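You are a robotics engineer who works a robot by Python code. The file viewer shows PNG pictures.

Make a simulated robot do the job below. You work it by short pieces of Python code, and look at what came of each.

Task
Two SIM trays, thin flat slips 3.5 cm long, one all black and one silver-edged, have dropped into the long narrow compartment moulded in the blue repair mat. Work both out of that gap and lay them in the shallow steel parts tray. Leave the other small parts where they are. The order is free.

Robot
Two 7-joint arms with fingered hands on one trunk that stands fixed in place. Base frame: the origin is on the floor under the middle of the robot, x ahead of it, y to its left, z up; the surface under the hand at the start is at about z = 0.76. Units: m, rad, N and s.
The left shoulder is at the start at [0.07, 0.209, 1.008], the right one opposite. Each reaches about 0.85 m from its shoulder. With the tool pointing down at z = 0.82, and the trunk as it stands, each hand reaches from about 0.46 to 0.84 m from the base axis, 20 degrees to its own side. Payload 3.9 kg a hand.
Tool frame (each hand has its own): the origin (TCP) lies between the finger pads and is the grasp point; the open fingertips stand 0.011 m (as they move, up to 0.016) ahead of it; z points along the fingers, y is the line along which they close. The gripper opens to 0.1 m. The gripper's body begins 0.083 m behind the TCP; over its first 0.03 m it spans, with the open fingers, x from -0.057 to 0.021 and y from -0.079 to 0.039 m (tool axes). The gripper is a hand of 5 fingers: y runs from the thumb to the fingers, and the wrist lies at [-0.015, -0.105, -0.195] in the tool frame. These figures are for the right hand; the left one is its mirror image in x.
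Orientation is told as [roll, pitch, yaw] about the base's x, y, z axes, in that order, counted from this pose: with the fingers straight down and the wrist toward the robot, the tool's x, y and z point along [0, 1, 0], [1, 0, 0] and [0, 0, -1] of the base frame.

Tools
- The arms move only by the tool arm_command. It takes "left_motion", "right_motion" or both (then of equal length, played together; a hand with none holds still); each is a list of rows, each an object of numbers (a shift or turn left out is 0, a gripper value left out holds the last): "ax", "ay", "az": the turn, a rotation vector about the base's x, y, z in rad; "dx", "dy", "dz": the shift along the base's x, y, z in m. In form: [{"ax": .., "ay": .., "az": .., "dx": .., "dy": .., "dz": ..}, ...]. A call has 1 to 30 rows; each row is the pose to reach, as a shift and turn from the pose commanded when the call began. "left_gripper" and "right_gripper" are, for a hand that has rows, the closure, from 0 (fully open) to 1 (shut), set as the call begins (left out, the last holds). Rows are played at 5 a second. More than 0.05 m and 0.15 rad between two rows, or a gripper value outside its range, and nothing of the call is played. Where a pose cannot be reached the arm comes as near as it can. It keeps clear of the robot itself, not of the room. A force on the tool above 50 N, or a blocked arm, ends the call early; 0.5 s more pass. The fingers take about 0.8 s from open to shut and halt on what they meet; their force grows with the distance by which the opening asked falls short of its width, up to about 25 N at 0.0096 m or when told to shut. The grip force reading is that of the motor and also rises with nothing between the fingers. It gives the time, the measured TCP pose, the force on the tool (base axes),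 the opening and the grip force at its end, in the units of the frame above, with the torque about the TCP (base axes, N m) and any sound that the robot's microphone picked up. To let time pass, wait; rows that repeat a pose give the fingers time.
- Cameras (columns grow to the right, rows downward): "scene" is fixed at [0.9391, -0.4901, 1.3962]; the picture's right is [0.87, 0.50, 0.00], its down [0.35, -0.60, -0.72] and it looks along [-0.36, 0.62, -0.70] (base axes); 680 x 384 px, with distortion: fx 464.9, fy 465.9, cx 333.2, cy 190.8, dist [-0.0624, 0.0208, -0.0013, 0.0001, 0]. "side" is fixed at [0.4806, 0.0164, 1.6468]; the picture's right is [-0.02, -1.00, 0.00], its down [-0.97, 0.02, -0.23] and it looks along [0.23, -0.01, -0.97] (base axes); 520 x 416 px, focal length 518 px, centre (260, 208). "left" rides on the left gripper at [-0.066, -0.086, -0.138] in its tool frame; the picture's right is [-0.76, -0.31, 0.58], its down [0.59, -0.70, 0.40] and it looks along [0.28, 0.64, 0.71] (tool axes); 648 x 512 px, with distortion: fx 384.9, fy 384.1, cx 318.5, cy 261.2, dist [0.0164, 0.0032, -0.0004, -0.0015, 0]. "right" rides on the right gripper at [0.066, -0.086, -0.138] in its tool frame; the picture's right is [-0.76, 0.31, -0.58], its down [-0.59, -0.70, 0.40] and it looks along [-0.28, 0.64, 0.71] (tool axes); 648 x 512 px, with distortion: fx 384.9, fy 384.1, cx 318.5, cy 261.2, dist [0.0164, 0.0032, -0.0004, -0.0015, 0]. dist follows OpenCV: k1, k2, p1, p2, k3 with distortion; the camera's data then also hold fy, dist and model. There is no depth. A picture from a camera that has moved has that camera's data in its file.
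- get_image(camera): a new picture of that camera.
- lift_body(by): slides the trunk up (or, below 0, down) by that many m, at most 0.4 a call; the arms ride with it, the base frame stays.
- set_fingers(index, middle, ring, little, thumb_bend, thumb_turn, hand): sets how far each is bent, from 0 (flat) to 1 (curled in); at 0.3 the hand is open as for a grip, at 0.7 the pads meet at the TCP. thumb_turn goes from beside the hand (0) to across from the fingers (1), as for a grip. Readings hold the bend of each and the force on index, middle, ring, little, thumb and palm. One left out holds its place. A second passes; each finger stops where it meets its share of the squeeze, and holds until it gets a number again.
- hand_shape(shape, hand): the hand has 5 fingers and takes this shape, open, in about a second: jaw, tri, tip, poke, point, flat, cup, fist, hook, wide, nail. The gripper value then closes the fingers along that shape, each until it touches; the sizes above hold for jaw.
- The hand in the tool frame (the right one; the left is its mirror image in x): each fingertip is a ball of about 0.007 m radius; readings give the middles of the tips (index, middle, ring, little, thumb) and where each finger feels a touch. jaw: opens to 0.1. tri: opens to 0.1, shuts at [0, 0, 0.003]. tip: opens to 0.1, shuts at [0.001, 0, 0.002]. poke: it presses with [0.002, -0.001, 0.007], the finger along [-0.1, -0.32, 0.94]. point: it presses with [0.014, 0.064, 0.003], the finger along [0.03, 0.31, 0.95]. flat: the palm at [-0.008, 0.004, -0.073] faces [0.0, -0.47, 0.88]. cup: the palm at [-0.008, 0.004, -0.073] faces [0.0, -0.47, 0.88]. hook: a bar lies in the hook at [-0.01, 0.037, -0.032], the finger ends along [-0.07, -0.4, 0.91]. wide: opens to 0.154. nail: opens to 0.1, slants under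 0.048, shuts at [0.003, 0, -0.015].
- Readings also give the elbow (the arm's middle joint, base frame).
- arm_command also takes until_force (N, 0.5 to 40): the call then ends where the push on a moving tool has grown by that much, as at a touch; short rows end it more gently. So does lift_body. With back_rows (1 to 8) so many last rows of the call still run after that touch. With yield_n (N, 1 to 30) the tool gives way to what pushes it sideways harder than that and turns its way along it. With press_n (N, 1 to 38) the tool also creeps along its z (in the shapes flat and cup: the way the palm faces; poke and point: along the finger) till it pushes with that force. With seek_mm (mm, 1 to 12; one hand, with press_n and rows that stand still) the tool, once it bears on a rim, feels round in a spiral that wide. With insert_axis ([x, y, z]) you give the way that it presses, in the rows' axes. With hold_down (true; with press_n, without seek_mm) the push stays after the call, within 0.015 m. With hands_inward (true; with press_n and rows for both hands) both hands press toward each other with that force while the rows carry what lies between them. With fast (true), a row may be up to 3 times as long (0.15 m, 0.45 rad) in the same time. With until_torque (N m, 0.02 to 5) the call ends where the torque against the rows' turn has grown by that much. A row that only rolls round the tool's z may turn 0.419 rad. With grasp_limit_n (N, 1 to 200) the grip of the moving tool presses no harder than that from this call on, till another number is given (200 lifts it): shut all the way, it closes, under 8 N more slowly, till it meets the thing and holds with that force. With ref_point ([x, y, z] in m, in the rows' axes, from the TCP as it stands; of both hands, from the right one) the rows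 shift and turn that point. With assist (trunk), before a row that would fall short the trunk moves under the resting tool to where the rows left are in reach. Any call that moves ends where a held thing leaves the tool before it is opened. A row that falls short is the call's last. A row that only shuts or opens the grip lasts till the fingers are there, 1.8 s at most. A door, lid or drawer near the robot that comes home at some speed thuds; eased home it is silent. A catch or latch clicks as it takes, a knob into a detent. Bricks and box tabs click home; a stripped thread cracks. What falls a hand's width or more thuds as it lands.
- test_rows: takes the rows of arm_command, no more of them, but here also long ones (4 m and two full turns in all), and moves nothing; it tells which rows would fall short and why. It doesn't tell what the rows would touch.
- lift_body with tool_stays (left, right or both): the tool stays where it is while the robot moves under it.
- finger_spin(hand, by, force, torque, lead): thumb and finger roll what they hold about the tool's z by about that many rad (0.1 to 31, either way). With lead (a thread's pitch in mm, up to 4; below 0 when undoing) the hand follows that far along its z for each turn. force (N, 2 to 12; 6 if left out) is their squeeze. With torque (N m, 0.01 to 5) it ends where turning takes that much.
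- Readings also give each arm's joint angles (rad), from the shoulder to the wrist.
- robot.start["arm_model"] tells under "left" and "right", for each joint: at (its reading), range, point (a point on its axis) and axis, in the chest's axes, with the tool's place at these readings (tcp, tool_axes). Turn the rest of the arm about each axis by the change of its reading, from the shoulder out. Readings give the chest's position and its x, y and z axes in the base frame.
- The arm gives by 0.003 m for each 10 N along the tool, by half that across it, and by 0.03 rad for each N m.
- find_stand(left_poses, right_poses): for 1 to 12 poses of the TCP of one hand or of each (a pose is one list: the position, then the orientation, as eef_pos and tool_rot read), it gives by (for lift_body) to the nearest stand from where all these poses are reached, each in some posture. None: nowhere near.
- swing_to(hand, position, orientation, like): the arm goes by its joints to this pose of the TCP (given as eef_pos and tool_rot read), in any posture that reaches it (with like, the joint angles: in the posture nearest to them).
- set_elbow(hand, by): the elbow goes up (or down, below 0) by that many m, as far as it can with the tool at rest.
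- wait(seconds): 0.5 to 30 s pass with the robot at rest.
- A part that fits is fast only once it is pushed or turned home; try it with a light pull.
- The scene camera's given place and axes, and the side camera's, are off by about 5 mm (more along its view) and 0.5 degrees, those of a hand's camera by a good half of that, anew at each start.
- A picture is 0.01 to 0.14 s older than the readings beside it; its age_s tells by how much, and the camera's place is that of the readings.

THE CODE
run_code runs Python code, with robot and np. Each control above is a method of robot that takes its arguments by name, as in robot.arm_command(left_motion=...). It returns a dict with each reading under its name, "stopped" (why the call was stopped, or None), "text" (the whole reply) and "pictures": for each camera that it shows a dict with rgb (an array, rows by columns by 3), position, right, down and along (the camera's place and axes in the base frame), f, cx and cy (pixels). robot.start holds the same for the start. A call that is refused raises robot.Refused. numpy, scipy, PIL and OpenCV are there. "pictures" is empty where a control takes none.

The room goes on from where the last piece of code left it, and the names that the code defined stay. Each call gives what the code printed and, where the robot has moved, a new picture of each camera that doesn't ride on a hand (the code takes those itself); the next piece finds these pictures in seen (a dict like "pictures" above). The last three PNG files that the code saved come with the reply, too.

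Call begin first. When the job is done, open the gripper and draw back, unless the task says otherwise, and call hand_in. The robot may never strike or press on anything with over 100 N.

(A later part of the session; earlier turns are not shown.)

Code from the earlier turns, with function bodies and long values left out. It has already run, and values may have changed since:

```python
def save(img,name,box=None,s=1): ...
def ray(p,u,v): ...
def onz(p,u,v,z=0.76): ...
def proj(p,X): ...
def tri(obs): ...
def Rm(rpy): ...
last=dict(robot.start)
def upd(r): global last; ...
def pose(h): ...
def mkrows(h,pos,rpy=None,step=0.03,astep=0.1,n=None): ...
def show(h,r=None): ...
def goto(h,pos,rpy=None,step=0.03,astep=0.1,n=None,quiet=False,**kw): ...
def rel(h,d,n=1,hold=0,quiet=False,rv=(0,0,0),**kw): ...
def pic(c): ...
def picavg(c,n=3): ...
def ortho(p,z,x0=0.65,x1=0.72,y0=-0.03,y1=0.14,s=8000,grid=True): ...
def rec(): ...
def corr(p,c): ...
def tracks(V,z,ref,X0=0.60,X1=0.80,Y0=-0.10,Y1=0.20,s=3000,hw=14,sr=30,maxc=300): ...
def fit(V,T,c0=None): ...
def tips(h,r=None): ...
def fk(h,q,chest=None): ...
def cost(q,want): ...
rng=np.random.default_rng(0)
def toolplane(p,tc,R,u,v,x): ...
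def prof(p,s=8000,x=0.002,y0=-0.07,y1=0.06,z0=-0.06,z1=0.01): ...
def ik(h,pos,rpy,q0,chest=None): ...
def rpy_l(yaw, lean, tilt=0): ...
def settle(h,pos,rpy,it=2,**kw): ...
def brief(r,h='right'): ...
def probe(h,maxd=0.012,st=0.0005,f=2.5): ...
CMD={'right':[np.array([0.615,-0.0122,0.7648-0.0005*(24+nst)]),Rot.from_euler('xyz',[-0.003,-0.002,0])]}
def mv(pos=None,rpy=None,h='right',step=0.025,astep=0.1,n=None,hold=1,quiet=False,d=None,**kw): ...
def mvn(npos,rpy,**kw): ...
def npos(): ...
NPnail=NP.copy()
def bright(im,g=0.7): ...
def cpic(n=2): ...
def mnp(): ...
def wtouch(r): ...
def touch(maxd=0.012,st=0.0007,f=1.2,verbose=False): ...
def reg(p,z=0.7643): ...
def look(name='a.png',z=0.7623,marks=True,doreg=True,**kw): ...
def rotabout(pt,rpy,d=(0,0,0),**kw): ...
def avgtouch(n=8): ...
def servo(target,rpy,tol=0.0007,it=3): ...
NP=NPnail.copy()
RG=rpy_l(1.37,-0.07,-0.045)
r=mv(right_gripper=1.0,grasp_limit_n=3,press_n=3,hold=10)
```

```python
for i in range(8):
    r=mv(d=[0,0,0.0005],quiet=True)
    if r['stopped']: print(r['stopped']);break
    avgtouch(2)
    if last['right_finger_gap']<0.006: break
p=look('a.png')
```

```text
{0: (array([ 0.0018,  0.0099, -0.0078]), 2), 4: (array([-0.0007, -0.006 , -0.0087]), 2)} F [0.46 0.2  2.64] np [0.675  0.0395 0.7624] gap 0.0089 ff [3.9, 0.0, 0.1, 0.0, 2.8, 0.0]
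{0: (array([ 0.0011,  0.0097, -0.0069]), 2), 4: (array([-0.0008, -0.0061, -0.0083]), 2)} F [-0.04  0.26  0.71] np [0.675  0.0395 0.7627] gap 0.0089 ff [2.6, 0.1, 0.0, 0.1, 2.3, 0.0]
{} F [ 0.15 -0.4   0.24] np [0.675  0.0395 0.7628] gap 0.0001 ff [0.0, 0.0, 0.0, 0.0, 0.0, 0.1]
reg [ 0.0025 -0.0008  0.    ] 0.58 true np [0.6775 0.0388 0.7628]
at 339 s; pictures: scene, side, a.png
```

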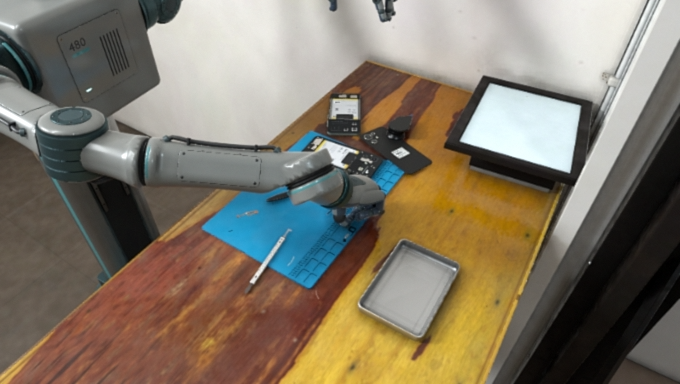

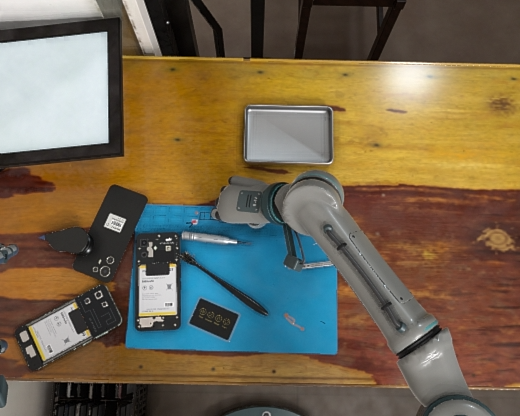

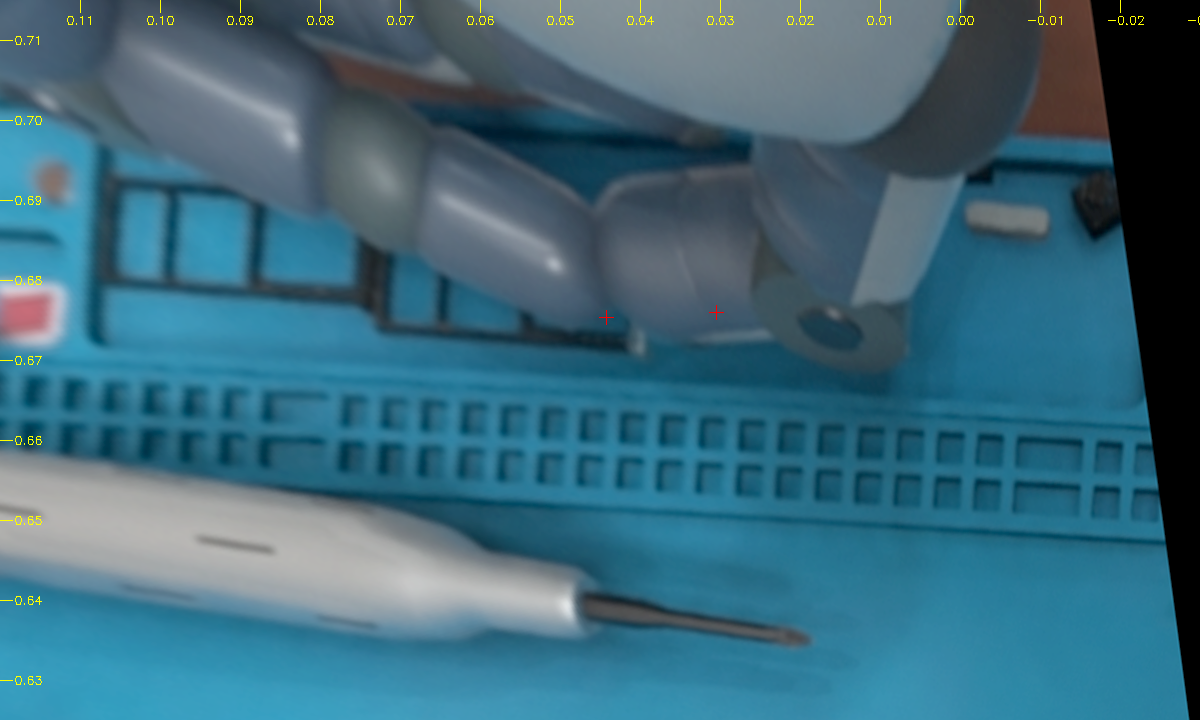

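```python
mv(d=[0,0,0.015],n=2,quiet=True)
mvn([0.684,0.0,0.80],[0,0,0.5],quiet=True,right_gripper=0.865);p=look('a.png')
q0=np.array([1.6,0,1.3,0.6,-0.5,-1.2,-0.7])
for dz in (0,-0.06):
  for yaw in (1.4,1.3,1.2,1.1):
    o=[]
    for lean in (0.05,0.1,0.15,0.2):
        rp=rpy_l(yaw,lean,-0.03)
        q,e=ik('right',np.array([0.678,0.042,0.7612])-Rm(rp)@NP,rp,q0,np.array([0,0,1.0085+dz]));o.append((lean,round(q[3],2),round(e,2)))
    print(dz,yaw,[tuple(float(v) for v in a) for a in o])
for yaw in (1.5,1.3):
  for lean in (-0.15,-0.3):
    best=[]
    for k in range(12):
        q1=np.array([1.7,0,0,0.8,0,0,0])+rng.normal(0,1,7)*[.2,.2,1,.2,1.5,1.5,1.5]
        q,e=ik('left',np.array([0.682,0.05,0.755]),rpy_l(yaw,lean),q1);best.append((round(e,2),q.round(2).tolist()))
    print('left',yaw,lean,sorted(best)[:2])
```

```text
reg [-0.0003  0.0005  0.    ] 0.85 true np [ 0.6858 -0.0016  0.8   ]
0 1.4 [(0.05, 0.19, 0.43), (0.1, 0.19, 1.01), (0.15, 0.19, 1.58), (0.2, 0.19, 2.15)]
0 1.3 [(0.05, 0.44, 0.0), (0.1, 0.19, 0.23), (0.15, 0.19, 0.78), (0.2, 0.19, 1.33)]
0 1.2 [(0.05, 0.64, 0.0), (0.1, 0.51, 0.0), (0.15, 0.24, 0.0), (0.2, 0.19, 0.51)]
0 1.1 [(0.05, 0.77, 0.0), (0.1, 0.68, 0.0), (0.15, 0.58, 0.0), (0.2, 0.43, 0.0)]
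-0.06 1.4 [(0.05, 0.19, 0.21), (0.1, 0.19, 0.78), (0.15, 0.19, 1.34), (0.2, 0.19, 1.9)]
-0.06 1.3 [(0.05, 0.51, 0.0), (0.1, 0.19, 0.0), (0.15, 0.19, 0.54), (0.2, 0.19, 1.08)]
-0.06 1.2 [(0.05, 0.68, 0.0), (0.1, 0.57, 0.0), (0.15, 0.41, 0.0), (0.2, 0.19, 0.25)]
-0.06 1.1 [(0.05, 0.81, 0.0), (0.1, 0.73, 0.0), (0.15, 0.64, 0.0), (0.2, 0.52, 0.0)]
left 1.5 -0.15 [(np.float64(0.0), [1.23, -0.3, 2.57, 0.49, -2.51, -2.31, 2.8]), (np.float64(0.0), [1.23, -0.3, 2.57, 0.49, -1.05, 2.31, -2.03])]
left 1.5 -0.3 [(np.float64(0.0), [1.87, -0.23, 0.57, 0.84, -0.76, -1.62, 2.97]), (np.float64(0.0), [1.9, -0.29, 0.45, 0.84, -0.64, -1.56, 2.92])]
left 1.3 -0.15 [(np.float64(0.0), [1.55, 0.0, 1.4, 0.81, 0.37, 2.04, -1.66]), (np.float64(0.0), [1.63, -0.02, 1.21, 0.81, 0.62, 1.94, -1.57])]
left 1.3 -0.3 [(np.float64(0.0), [1.59, 0.11, 1.34, 1.05, 0.4, 1.94, -1.4]), (np.float64(0.0), [1.85, -0.02, 0.85, 1.05, 1.04, 1.62, -1.17])]
at 342 s; pictures: scene, side, a.png
```

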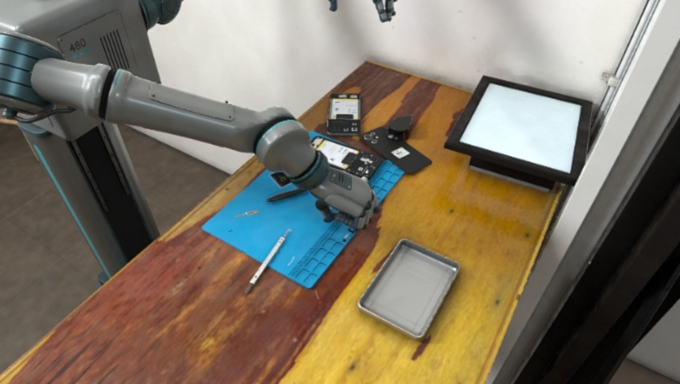

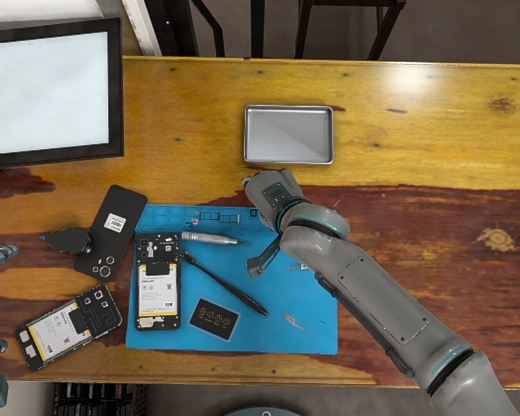

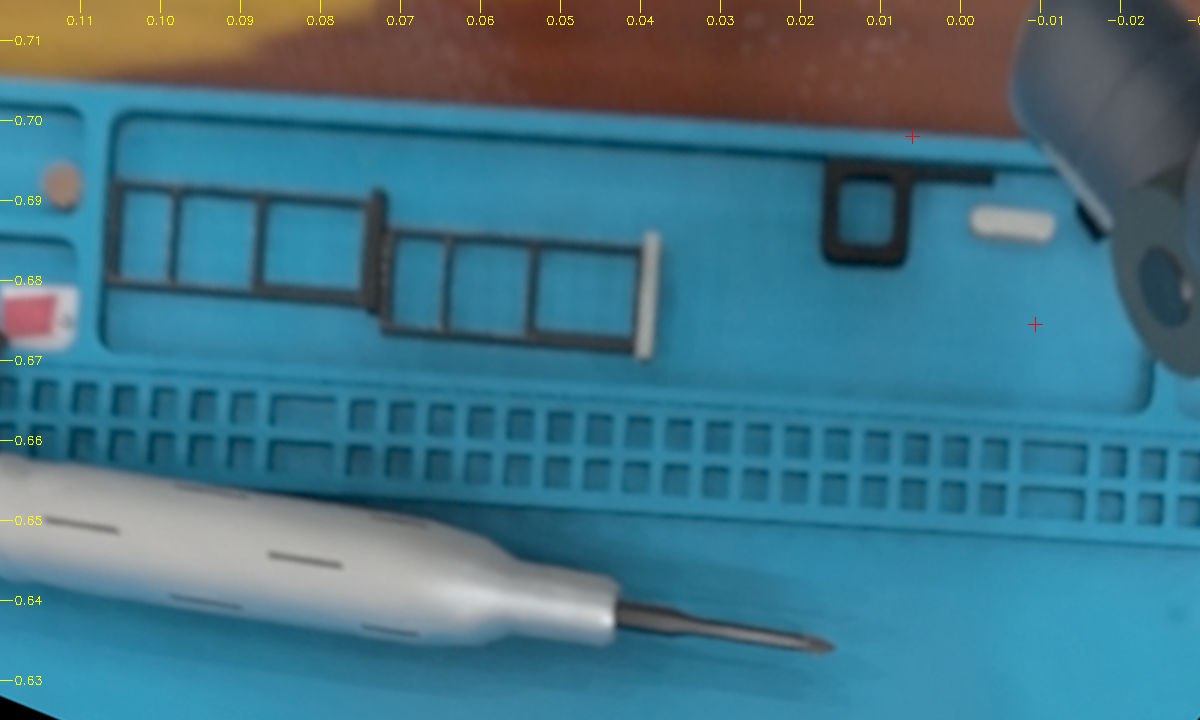

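```python
mvn([0.684,0.03,0.88],[0,0,0],quiet=True)
r=upd(robot.lift_body(by=-0.06));show('right');print(r['chest position'])
CMD['right'][0]=CMD['right'][0]+[0,0,-0.06];print(CMD['right'][0])
r=upd(robot.hand_shape(shape='poke',hand='right'))
NP=np.array([-0.0018,0.0045,0.007])
RP=[0.42,0,0]
mvn([0.6825,0.068,0.78],RP);mvn([0.6825,0.068,0.766],RP)
servo([0.6825,0.0678,0],RP)
r=touch(verbose=True,f=0.4,st=0.0005)
p=look('b.png')
```

```text
right t 344.8 pos [0.6837, 0.0259, 0.8148] rot [0.0, -0.004, 0.002] F [0.7, 0.2, 0.7] gap 0.0125 gf 0.1 ff [0.1, 0.0, 0.0, 0.1, 0.1, 0.0] stop None
[-0.0009, -0.001, 0.9432]
[0.684 0.027 0.813]
cmd [0.678  0.0668 0.7871] [0.6784 0.0668 0.7877] [ 0.417 -0.004  0.   ] F [-0.2, -0.6, -0.4] ff 0.0 0.1 gap 0.0001 gf 0.0 idx [ 0.0032  0.0011 -0.0008] th [ 0.0059 -0.0032 -0.0394] 
cmd [0.678  0.0668 0.7731] [0.6771 0.0644 0.7728] [ 0.417 -0.006  0.   ] F [0.2, 0.0, 0.5] ff 0.1 0.0 gap 0.0001 gf 0.1 idx [ 0.0032  0.0011 -0.0008] th [ 0.0059 -0.0032 -0.0394] 
  servo [0.6824 0.0662 0.7657] 0.74
  servo [0.6819 0.068  0.7678] 0.72
[0.6818 0.0685 0.7653] [0.1, 0.1, 0.0, 0.0, 0.1, 0.0]
[0.6817 0.0686 0.7654] [0.1, 0.0, 0.0, 0.0, 0.1, 0.0]
[0.6813 0.0693 0.7643] [0.0, 0.0, 0.0, 0.0, 0.1, 0.1]
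[0.6835 0.0693 0.7655] [0.0, 0.0, 0.0, 0.0, 0.0, 0.1]
[0.6835 0.068  0.7643] [0.0, 0.0, 0.0, 0.0, 0.0, 0.0]
[0.6835 0.068  0.7643] [0.1, 0.0, 0.0, 0.0, 0.1, 0.0]
[0.6837 0.0679 0.764 ] [0.9, 0.0, 0.0, 0.0, 0.1, 0.0]
cmd np [0.6826 0.0693 0.7625] meas np [0.6837 0.0679 0.764 ] rot [0.417, -0.006, 0.0] ff [0.9, 0.0, 0.0, 0.0, 0.1, 0.0] F [-0.6, 0.5, 0.8] gap 0.0001
  touch [(0, array([0.0012, 0.0042, 0.0067]), array([0.6834, 0.0705, 0.7655]))]
reg [-0.0005  0.      0.    ] 0.74 true np [0.6832 0.0679 0.764 ]
at 353 s; pictures: scene, side, b.png
```

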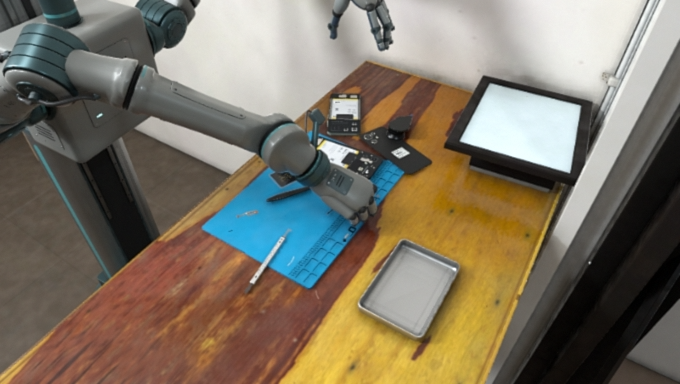

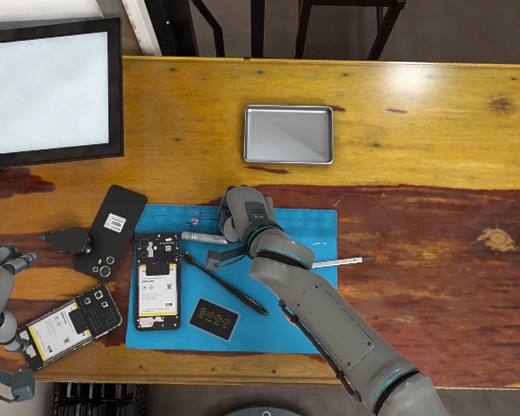

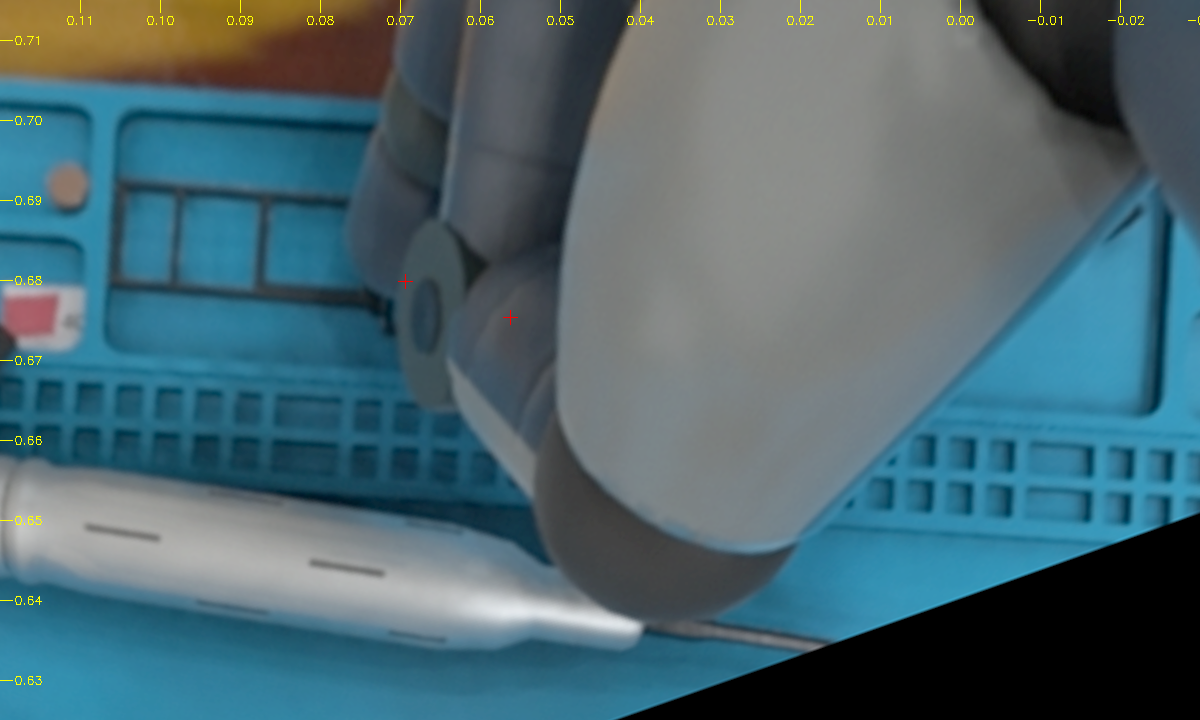

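```python
r=mv(d=[0,-0.002,0],n=2);print(mnp(),wtouch(r))
r=touch(f=0.4,st=0.0004,maxd=0.002)
r=mv(d=[0,-0.007,0],n=6);print(mnp(),wtouch(r))
p=look('a.png')
```

```text
cmd [0.6781 0.0661 0.7696] [0.6773 0.0651 0.7693] [ 0.417 -0.006  0.   ] F [-0.1, -0.7, 0.7] ff 1.5 0.0 gap 0.0001 gf 0.0 idx [ 0.0032  0.0011 -0.0008] th [ 0.0059 -0.0032 -0.0394] 
[0.6818 0.0663 0.7622] [(0, array([0.0029, 0.0034, 0.0083]), array([0.6807, 0.0711, 0.7629]))]
cmd np [0.6826 0.0673 0.7621] meas np [0.6818 0.0663 0.7623] rot [0.417, -0.006, 0.0] ff [1.3, 0.1, 0.1, 0.0, 0.0, 0.0] F [-0.4, -0.7, 1.0] gap 0.0001
  touch [(0, array([0.003 , 0.0043, 0.0076]), array([0.6816, 0.0709, 0.7637]))]
cmd [0.6781 0.0591 0.7692] [0.6789 0.0586 0.7688] [ 0.417 -0.006  0.   ] F [0.1, -0.1, -0.1] ff 0.1 0.0 gap 0.0001 gf 0.0 idx [0.0037 0.0022 0.0002] th [ 0.0059 -0.0032 -0.0394] 
[0.6834 0.0598 0.7617] []
reg [0.0005 0.     0.    ] 0.79 true np [0.6839 0.0598 0.7617]
at 356 s; pictures: scene, side, a.png
```

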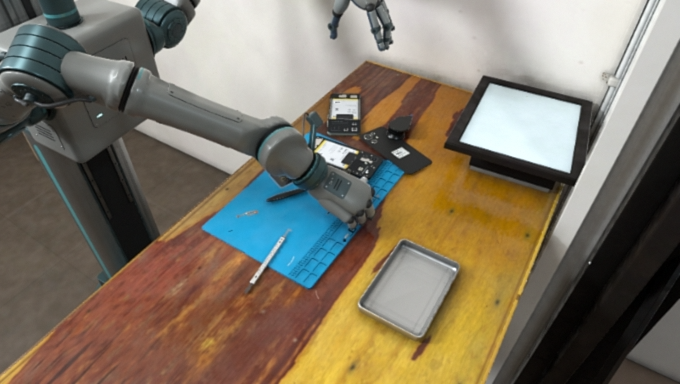

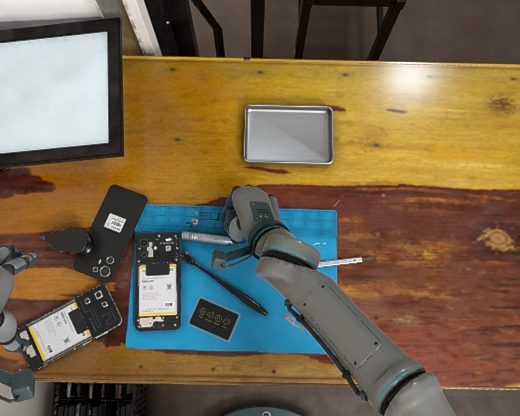

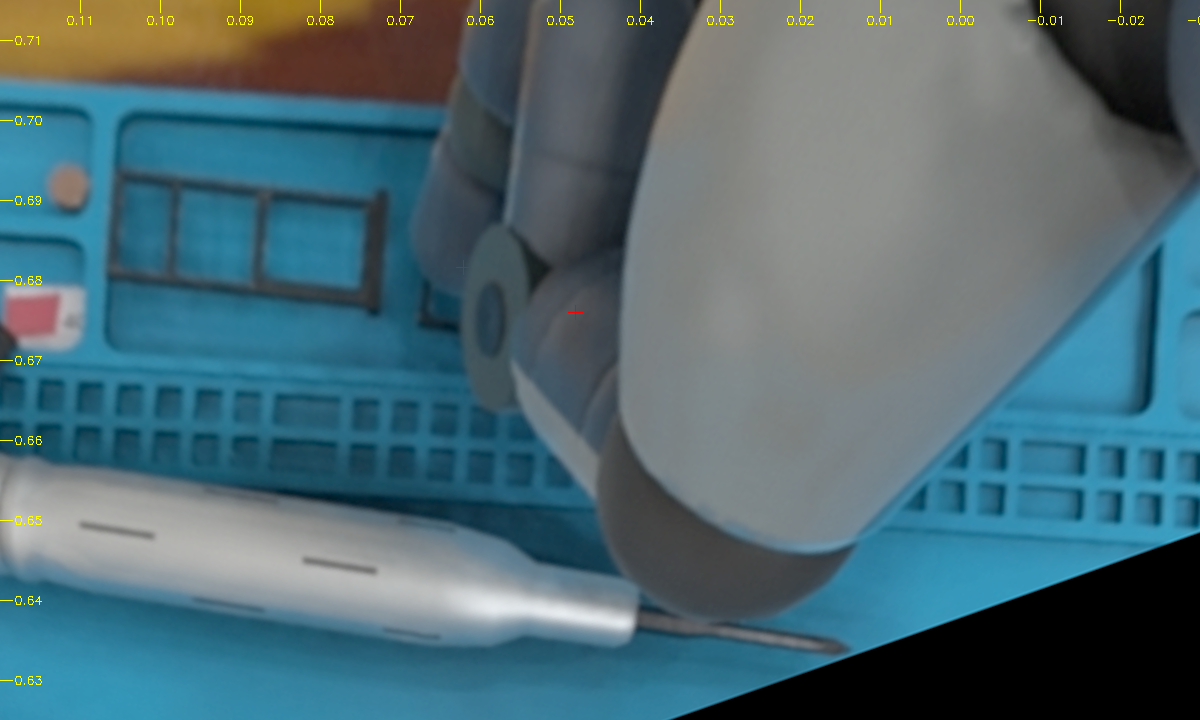

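```python
r=mv(d=[0.005,0.0005,-0.0002],n=5);print(mnp(),wtouch(r))
r=mv(d=[0.005,0.0,0],n=5);print(mnp(),wtouch(r))
p=look('a.png')
mv(d=[-0.001,0.0005,0.008],n=2,quiet=True)
mvn([0.684,0.02,0.81],[0,0,0.3],quiet=True)
r=upd(robot.hand_shape(shape='nail',hand='right'));NP=NPnail.copy()
mv(right_gripper=0.865,hold=5,quiet=True)
mvn([0.684,0.0,0.80],[0,0,0.5],quiet=True);p=look('b.png')
```

```text
cmd [0.6831 0.0596 0.769 ] [0.6821 0.0588 0.7694] [ 0.417 -0.006  0.   ] F [0.9, 0.0, 0.3] ff 0.0 0.0 gap 0.0001 gf 0.0 idx [0.0037 0.0022 0.0002] th [ 0.0059 -0.0032 -0.0394] 
[0.6866 0.06   0.7623] []
cmd [0.6881 0.0596 0.769 ] [0.6873 0.0581 0.7699] [ 0.417 -0.006  0.   ] F [-0.5, 0.1, 0.4] ff 0.2 0.0 gap 0.0001 gf 0.0 idx [ 0.0033  0.0007 -0.0005] th [ 0.0059 -0.0032 -0.0394] 
[0.6918 0.0593 0.7628] []
reg [ 0.0006 -0.0003  0.    ] 0.81 true np [0.6925 0.059  0.7628]
reg [ 0.0014 -0.0004  0.    ] 0.86 true np [ 0.6843 -0.0008  0.8003]
at 367 s; pictures: scene, side, a.png, b.png
```

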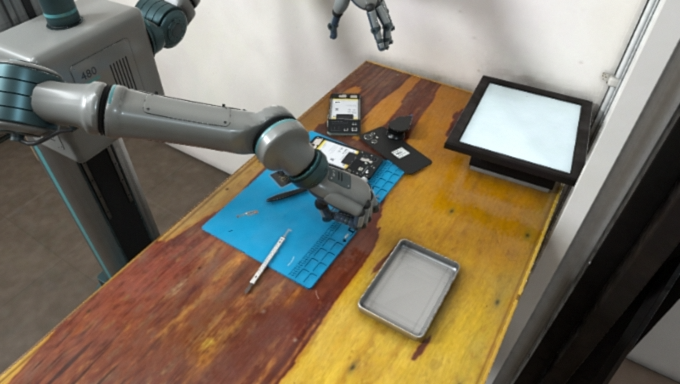

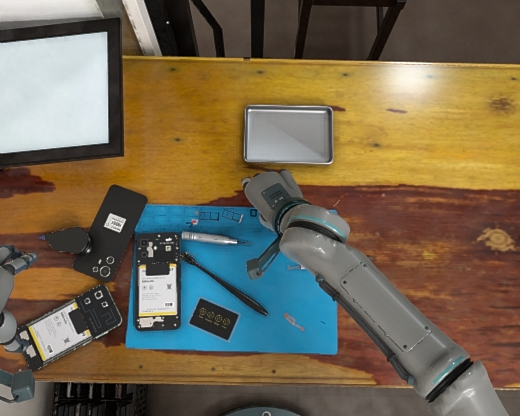

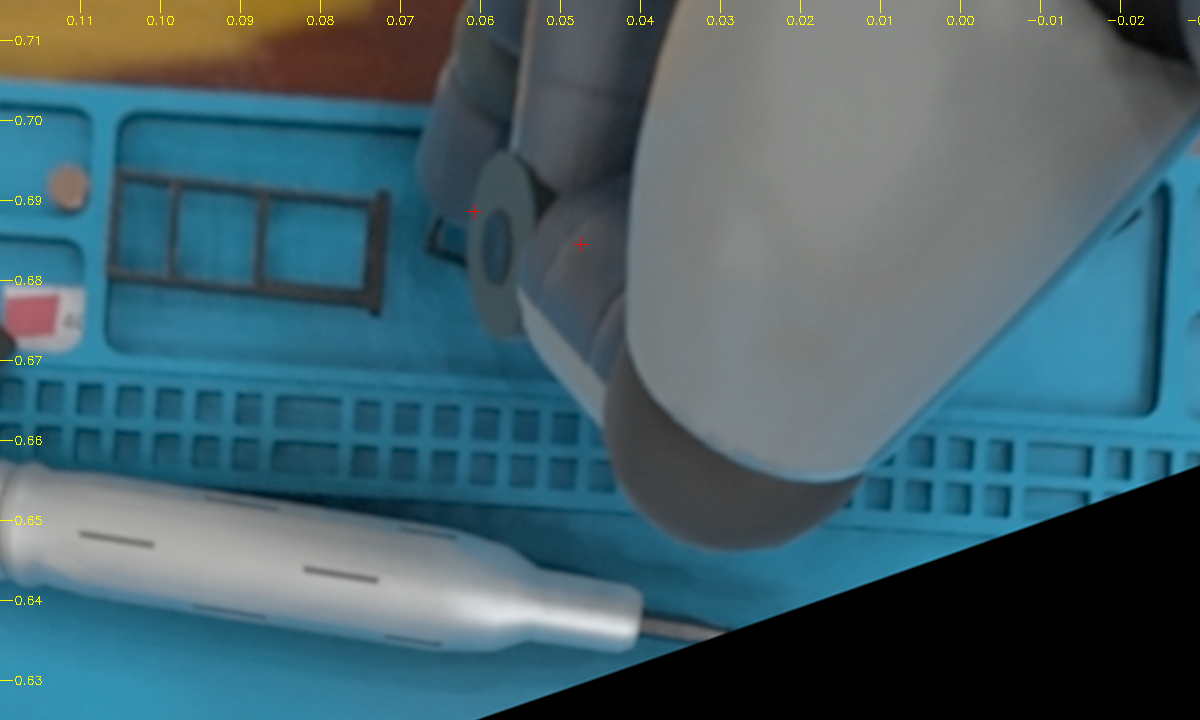

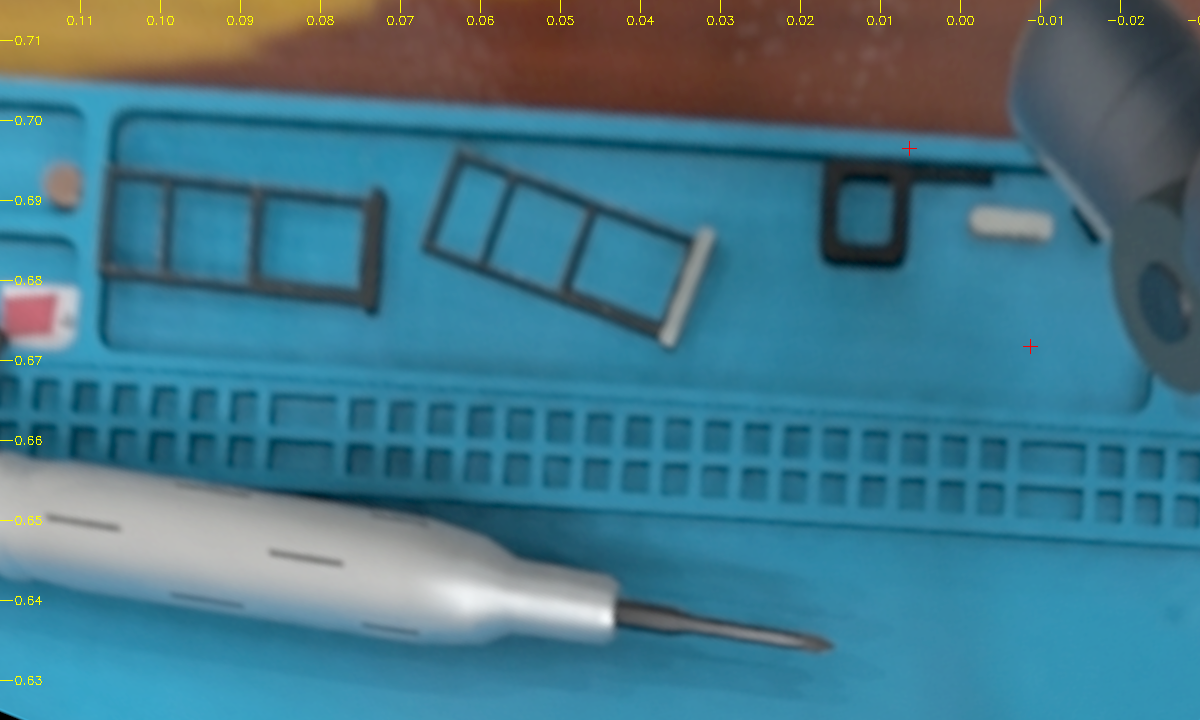

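```python
RG=rpy_l(1.18,0.16,-0.005)
print(robot.test_rows(right_motion=mkrows('right',np.array([0.681,0.040,0.759])-Rm(RG)@NP,RG))['text'].split('\n')[0])
mvn([0.680,0.040,0.79],RG,quiet=True)
mvn([0.680,0.040,0.767],RG);print(last['right_joint angles'])
servo([0.6812,0.0393,0],RG)
r=touch(verbose=True,f=2.5,st=0.0006)
avgtouch(3)
p=look('b.png')
```

```text
every row is in reach
cmd [0.6817 0.0393 0.7596] [0.6797 0.0383 0.7607] [ 0.158 -0.01   1.179] F [0.6, -0.3, -0.8] ff 0.1 0.1 gap 0.0139 gf 0.1 idx [ 0.0034  0.0141 -0.015 ] th [ 0.002  -0.0148 -0.0142] 
[1.634, -0.024, 1.304, 0.36, -0.286, -1.429, -0.469]
  servo [0.6801 0.0391 0.7681] 0.76
  servo [0.6813 0.0397 0.7677] 0.77
[0.6793 0.0392 0.7679] [0.0, 0.1, 0.0, 0.0, 0.1, 0.0]
[0.6787 0.0392 0.7675] [0.0, 0.1, 0.0, 0.0, 0.0, 0.0]
[0.6803 0.0389 0.7652] [0.1, 0.0, 0.1, 0.1, 0.0, 0.0]
[0.6803 0.039  0.7652] [0.1, 0.1, 0.0, 0.0, 0.1, 0.1]
[0.6802 0.0396 0.7652] [0.0, 0.0, 0.1, 0.0, 0.0, 0.1]
[0.6802 0.0396 0.7653] [0.1, 0.0, 0.0, 0.0, 0.0, 0.0]
[0.6797 0.0394 0.7639] [0.0, 0.1, 0.0, 0.1, 0.1, 0.0]
[0.6807 0.0407 0.7627] [1.4, 0.0, 0.0, 0.1, 0.0, 0.0]
[0.6808 0.0408 0.7625] [2.1, 0.1, 0.0, 0.0, 0.0, 0.0]
[0.6807 0.0409 0.7626] [3.3, 0.0, 0.1, 0.1, 0.1, 0.1]
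cmd np [0.6809 0.0402 0.761 ] meas np [0.6807 0.0409 0.7626] rot [0.158, -0.012, 1.179] ff [3.3, 0.0, 0.1, 0.1, 0.1, 0.1] F [0.4, 0.8, 3.8] gap 0.0142
  touch [(0, array([-0.0006,  0.0125, -0.0078]), array([0.6889, 0.0511, 0.763 ]))]
{0: (array([-0.0009,  0.0123, -0.0074]), 3)} F [-0.29  0.17  3.69] np [0.6806 0.0406 0.7632] gap 0.0137 ff [3.7, 0.0, 0.0, 0.0, 0.1, 0.0]
reg [ 0.0018 -0.0003  0.    ] 0.74 true np [0.6824 0.0404 0.7632]
at 377 s; pictures: scene, side, b.png
```

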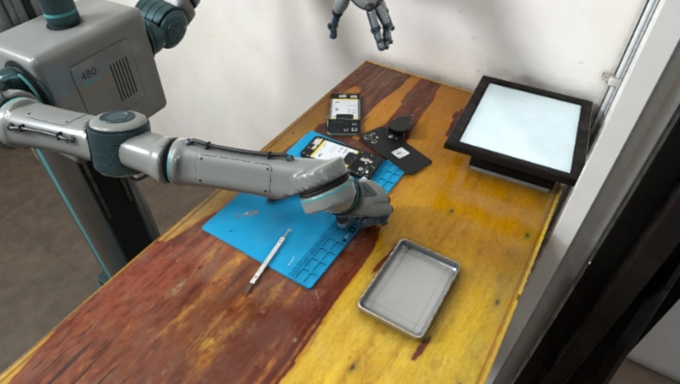

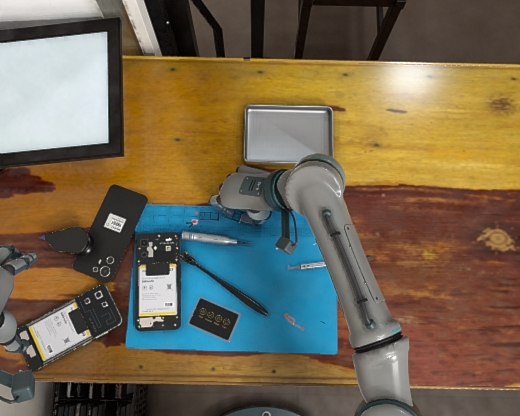

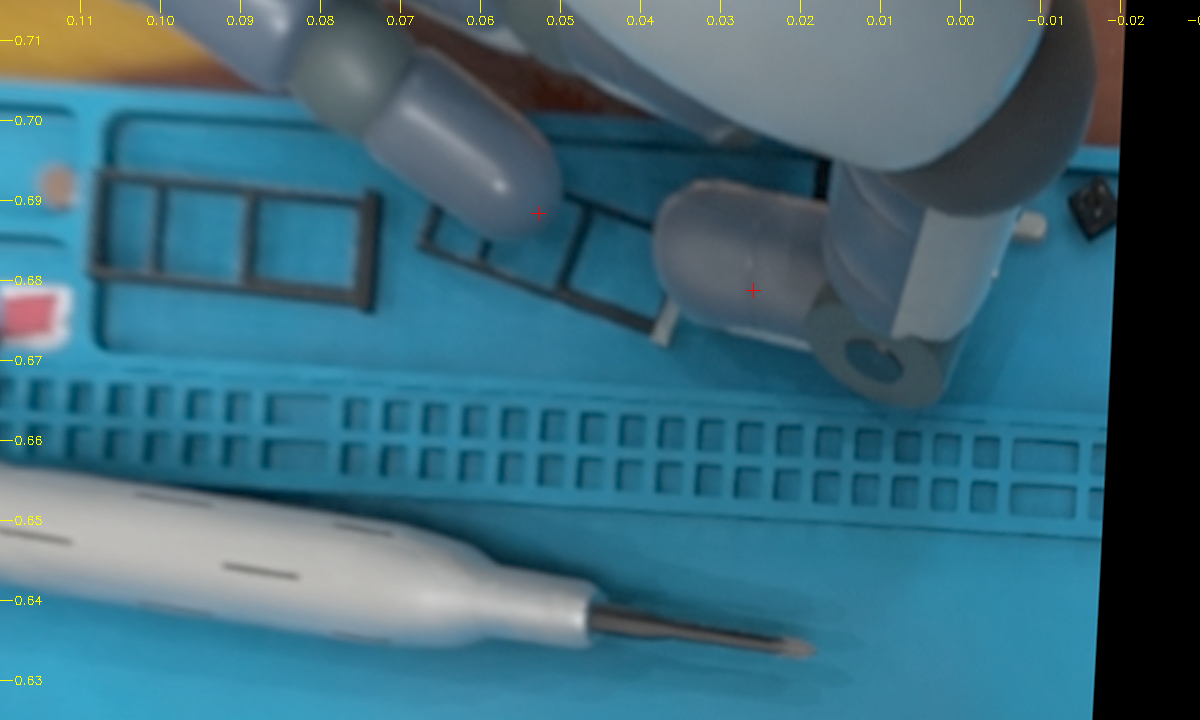

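```python
mv(d=[0,0,0.003],quiet=True);mv(d=[-0.0018,0.0,0],quiet=True)
r=touch(verbose=True,f=2.5,st=0.0006)
avgtouch(3)
p=look('b.png')
```

```text
[0.6803 0.0386 0.7648] [0.0, 0.1, 0.1, 0.0, 0.0, 0.1]
[0.6795 0.0402 0.763 ] [0.0, 0.0, 0.0, 0.0, 0.0, 0.1]
[0.6795 0.0402 0.763 ] [0.0, 0.0, 0.0, 0.0, 0.0, 0.1]
[0.6789 0.0401 0.7634] [0.0, 0.0, 0.0, 0.0, 0.4, 0.0]
[0.6788 0.0402 0.7635] [0.0, 0.0, 0.0, 0.1, 2.3, 0.0]
[0.6794 0.04   0.7635] [0.1, 0.1, 0.1, 0.0, 3.4, 0.0]
cmd np [0.6791 0.0402 0.7604] meas np [0.6794 0.04   0.7635] rot [0.158, -0.01, 1.177] ff [0.1, 0.1, 0.1, 0.0, 3.4, 0.0] F [0.2, 0.2, 2.7] gap 0.0143
  touch [(4, array([-0.0008, -0.0167, -0.0065]), array([0.6763, 0.0232, 0.7622]))]
{4: (array([-0.0006, -0.0158, -0.0069]), 3)} F [-0.88 -0.77  3.99] np [0.6794 0.04   0.7635] gap 0.0143 ff [0.1, 0.0, 0.0, 0.0, 3.8, 0.0]
reg [ 0.0005 -0.0018  0.    ] 0.73 true np [0.6799 0.0383 0.7635]
at 384 s; pictures: scene, side, b.png
```

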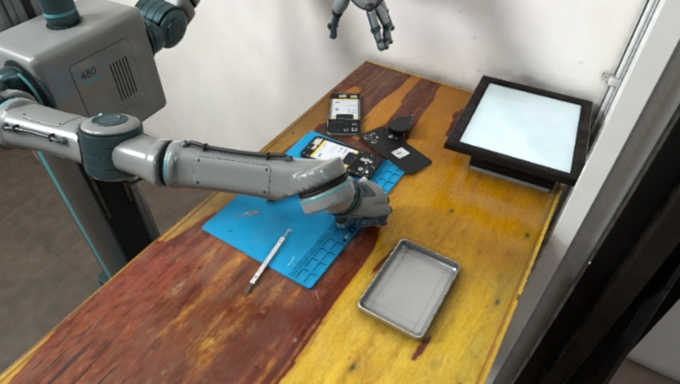

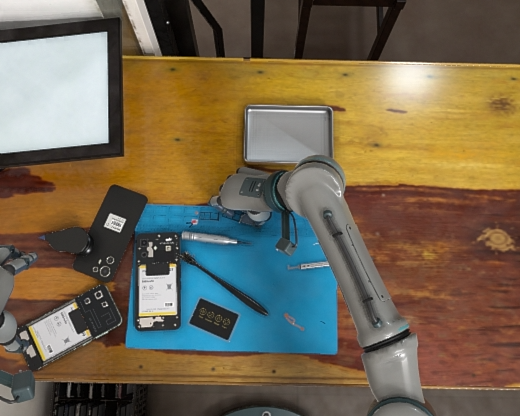

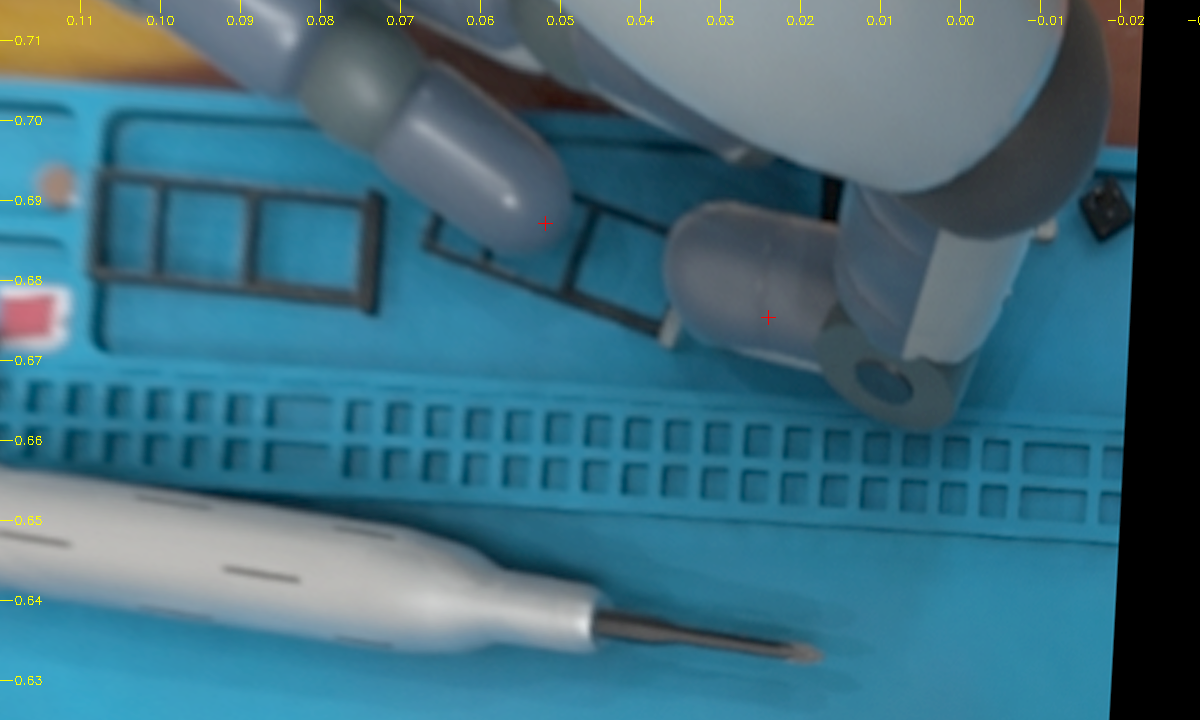

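```python
r=mv(right_gripper=0.895,hold=5);avgtouch(2)
tl=-0.005
for i in range(5):
    ff=last['right_finger forces']
    if ff[0]>ff[4] and ff[0]>1: break
    tl+=0.012;RG=rpy_l(1.18,0.16,tl)
    r=rotabout(npos(),RG,quiet=True);print(tl);avgtouch(2)
p=look('b.png')
```

```text
cmd [0.6808 0.0395 0.753 ] [0.681  0.0398 0.7558] [ 0.158 -0.01   1.177] F [-1.3, -1.6, 3.3] ff 0.0 3.8 gap 0.0115 gf 0.1 idx [ 0.0031  0.0131 -0.0142] th [ 0.0019 -0.0133 -0.0148] 
{4: (array([-0.0022, -0.0149, -0.0066]), 2)} F [-0.29 -0.24  3.79] np [0.6791 0.0402 0.7636] gap 0.01 ff [0.1, 0.1, 0.0, 0.0, 3.6, 0.2]
0.007
{4: (array([-0.0018, -0.0146, -0.0069]), 2)} F [ 1.16 -0.12  3.18] np [0.6789 0.0406 0.7634] gap 0.0115 ff [0.1, 0.0, 0.0, 0.1, 2.8, 0.0]
0.019
{0: (array([ 0.0001,  0.01  , -0.0077]), 2), 4: (array([-0.0014, -0.0148, -0.0069]), 2)} F [1.7  0.16 3.54] np [0.6764 0.0409 0.7621] gap 0.0111 ff [2.1, 0.0, 0.1, 0.1, 1.1, 0.0]
reg [ 0.0014 -0.0016  0.    ] 0.69 true np [0.6778 0.0393 0.7621]
at 392 s; pictures: scene, side, b.png
```

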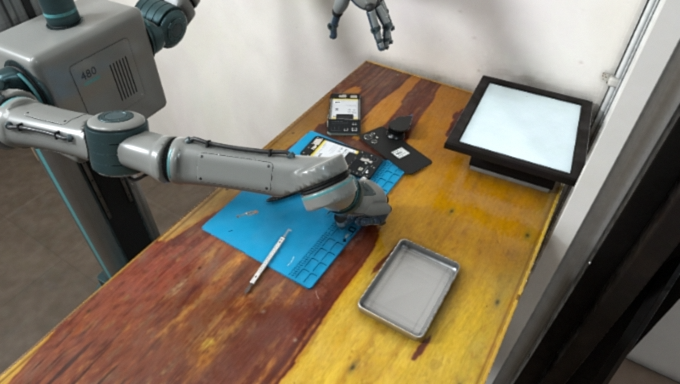

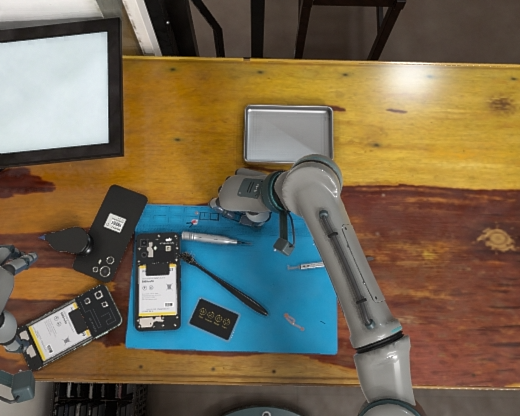

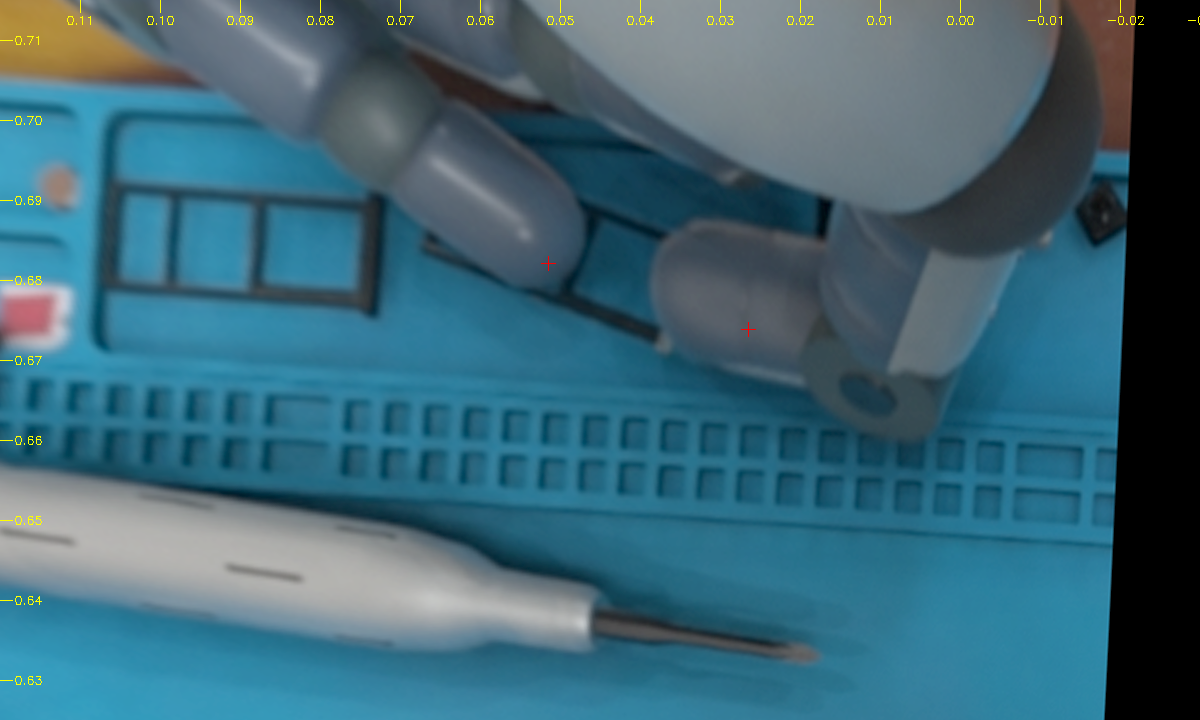

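```python
r=mv(d=[0.0015,0,0],n=2);avgtouch(2)
r=mv(right_gripper=1.0,grasp_limit_n=3,press_n=3,hold=10);print(mnp(),wtouch(r))
avgtouch(5)
p=look('a.png')
```

```text
cmd [0.6823 0.0394 0.753 ] [0.6785 0.0398 0.7552] [0.157 0.015 1.182] F [-0.7, 0.0, 4.5] ff 3.0 0.1 gap 0.0104 gf 0.1 idx [ 0.003   0.0133 -0.0147] th [ 0.0034 -0.0134 -0.0146] 
{0: (array([ 0.    ,  0.0107, -0.0074]), 2), 4: (array([-0.0016, -0.014 , -0.0067]), 1)} F [-1.25  0.03  3.38] np [0.677  0.0404 0.7626] gap 0.0105 ff [3.9, 0.0, 0.0, 0.0, 0.0, 0.0]
cmd [0.6788 0.04   0.7549] [0.6788 0.04   0.7549] [0.157 0.016 1.182] F [-0.1, -0.6, 4.3] ff 5.5 4.6 gap 0.0092 gf 3.4 idx [ 0.0033  0.0122 -0.0147] th [ 0.0012 -0.0129 -0.0149] 
[0.6771 0.0408 0.7623] [(0, array([-0.0008,  0.0097, -0.0081]), array([0.6844, 0.0483, 0.7626])), (4, array([-0.0008, -0.0092, -0.0081]), array([0.6773, 0.0308, 0.7629]))]
{0: (array([-0.001 ,  0.0095, -0.0079]), 5), 4: (array([-0.001 , -0.009 , -0.0075]), 5)} F [0.37 0.2  3.87] np [0.6771 0.0408 0.7623] gap 0.0092 ff [5.8, 0.0, 0.0, 0.0, 5.0, 0.0]
reg [ 0.0013 -0.0016  0.    ] 0.67 true np [0.6784 0.0392 0.7623]
at 400 s; pictures: scene, side, a.png
```

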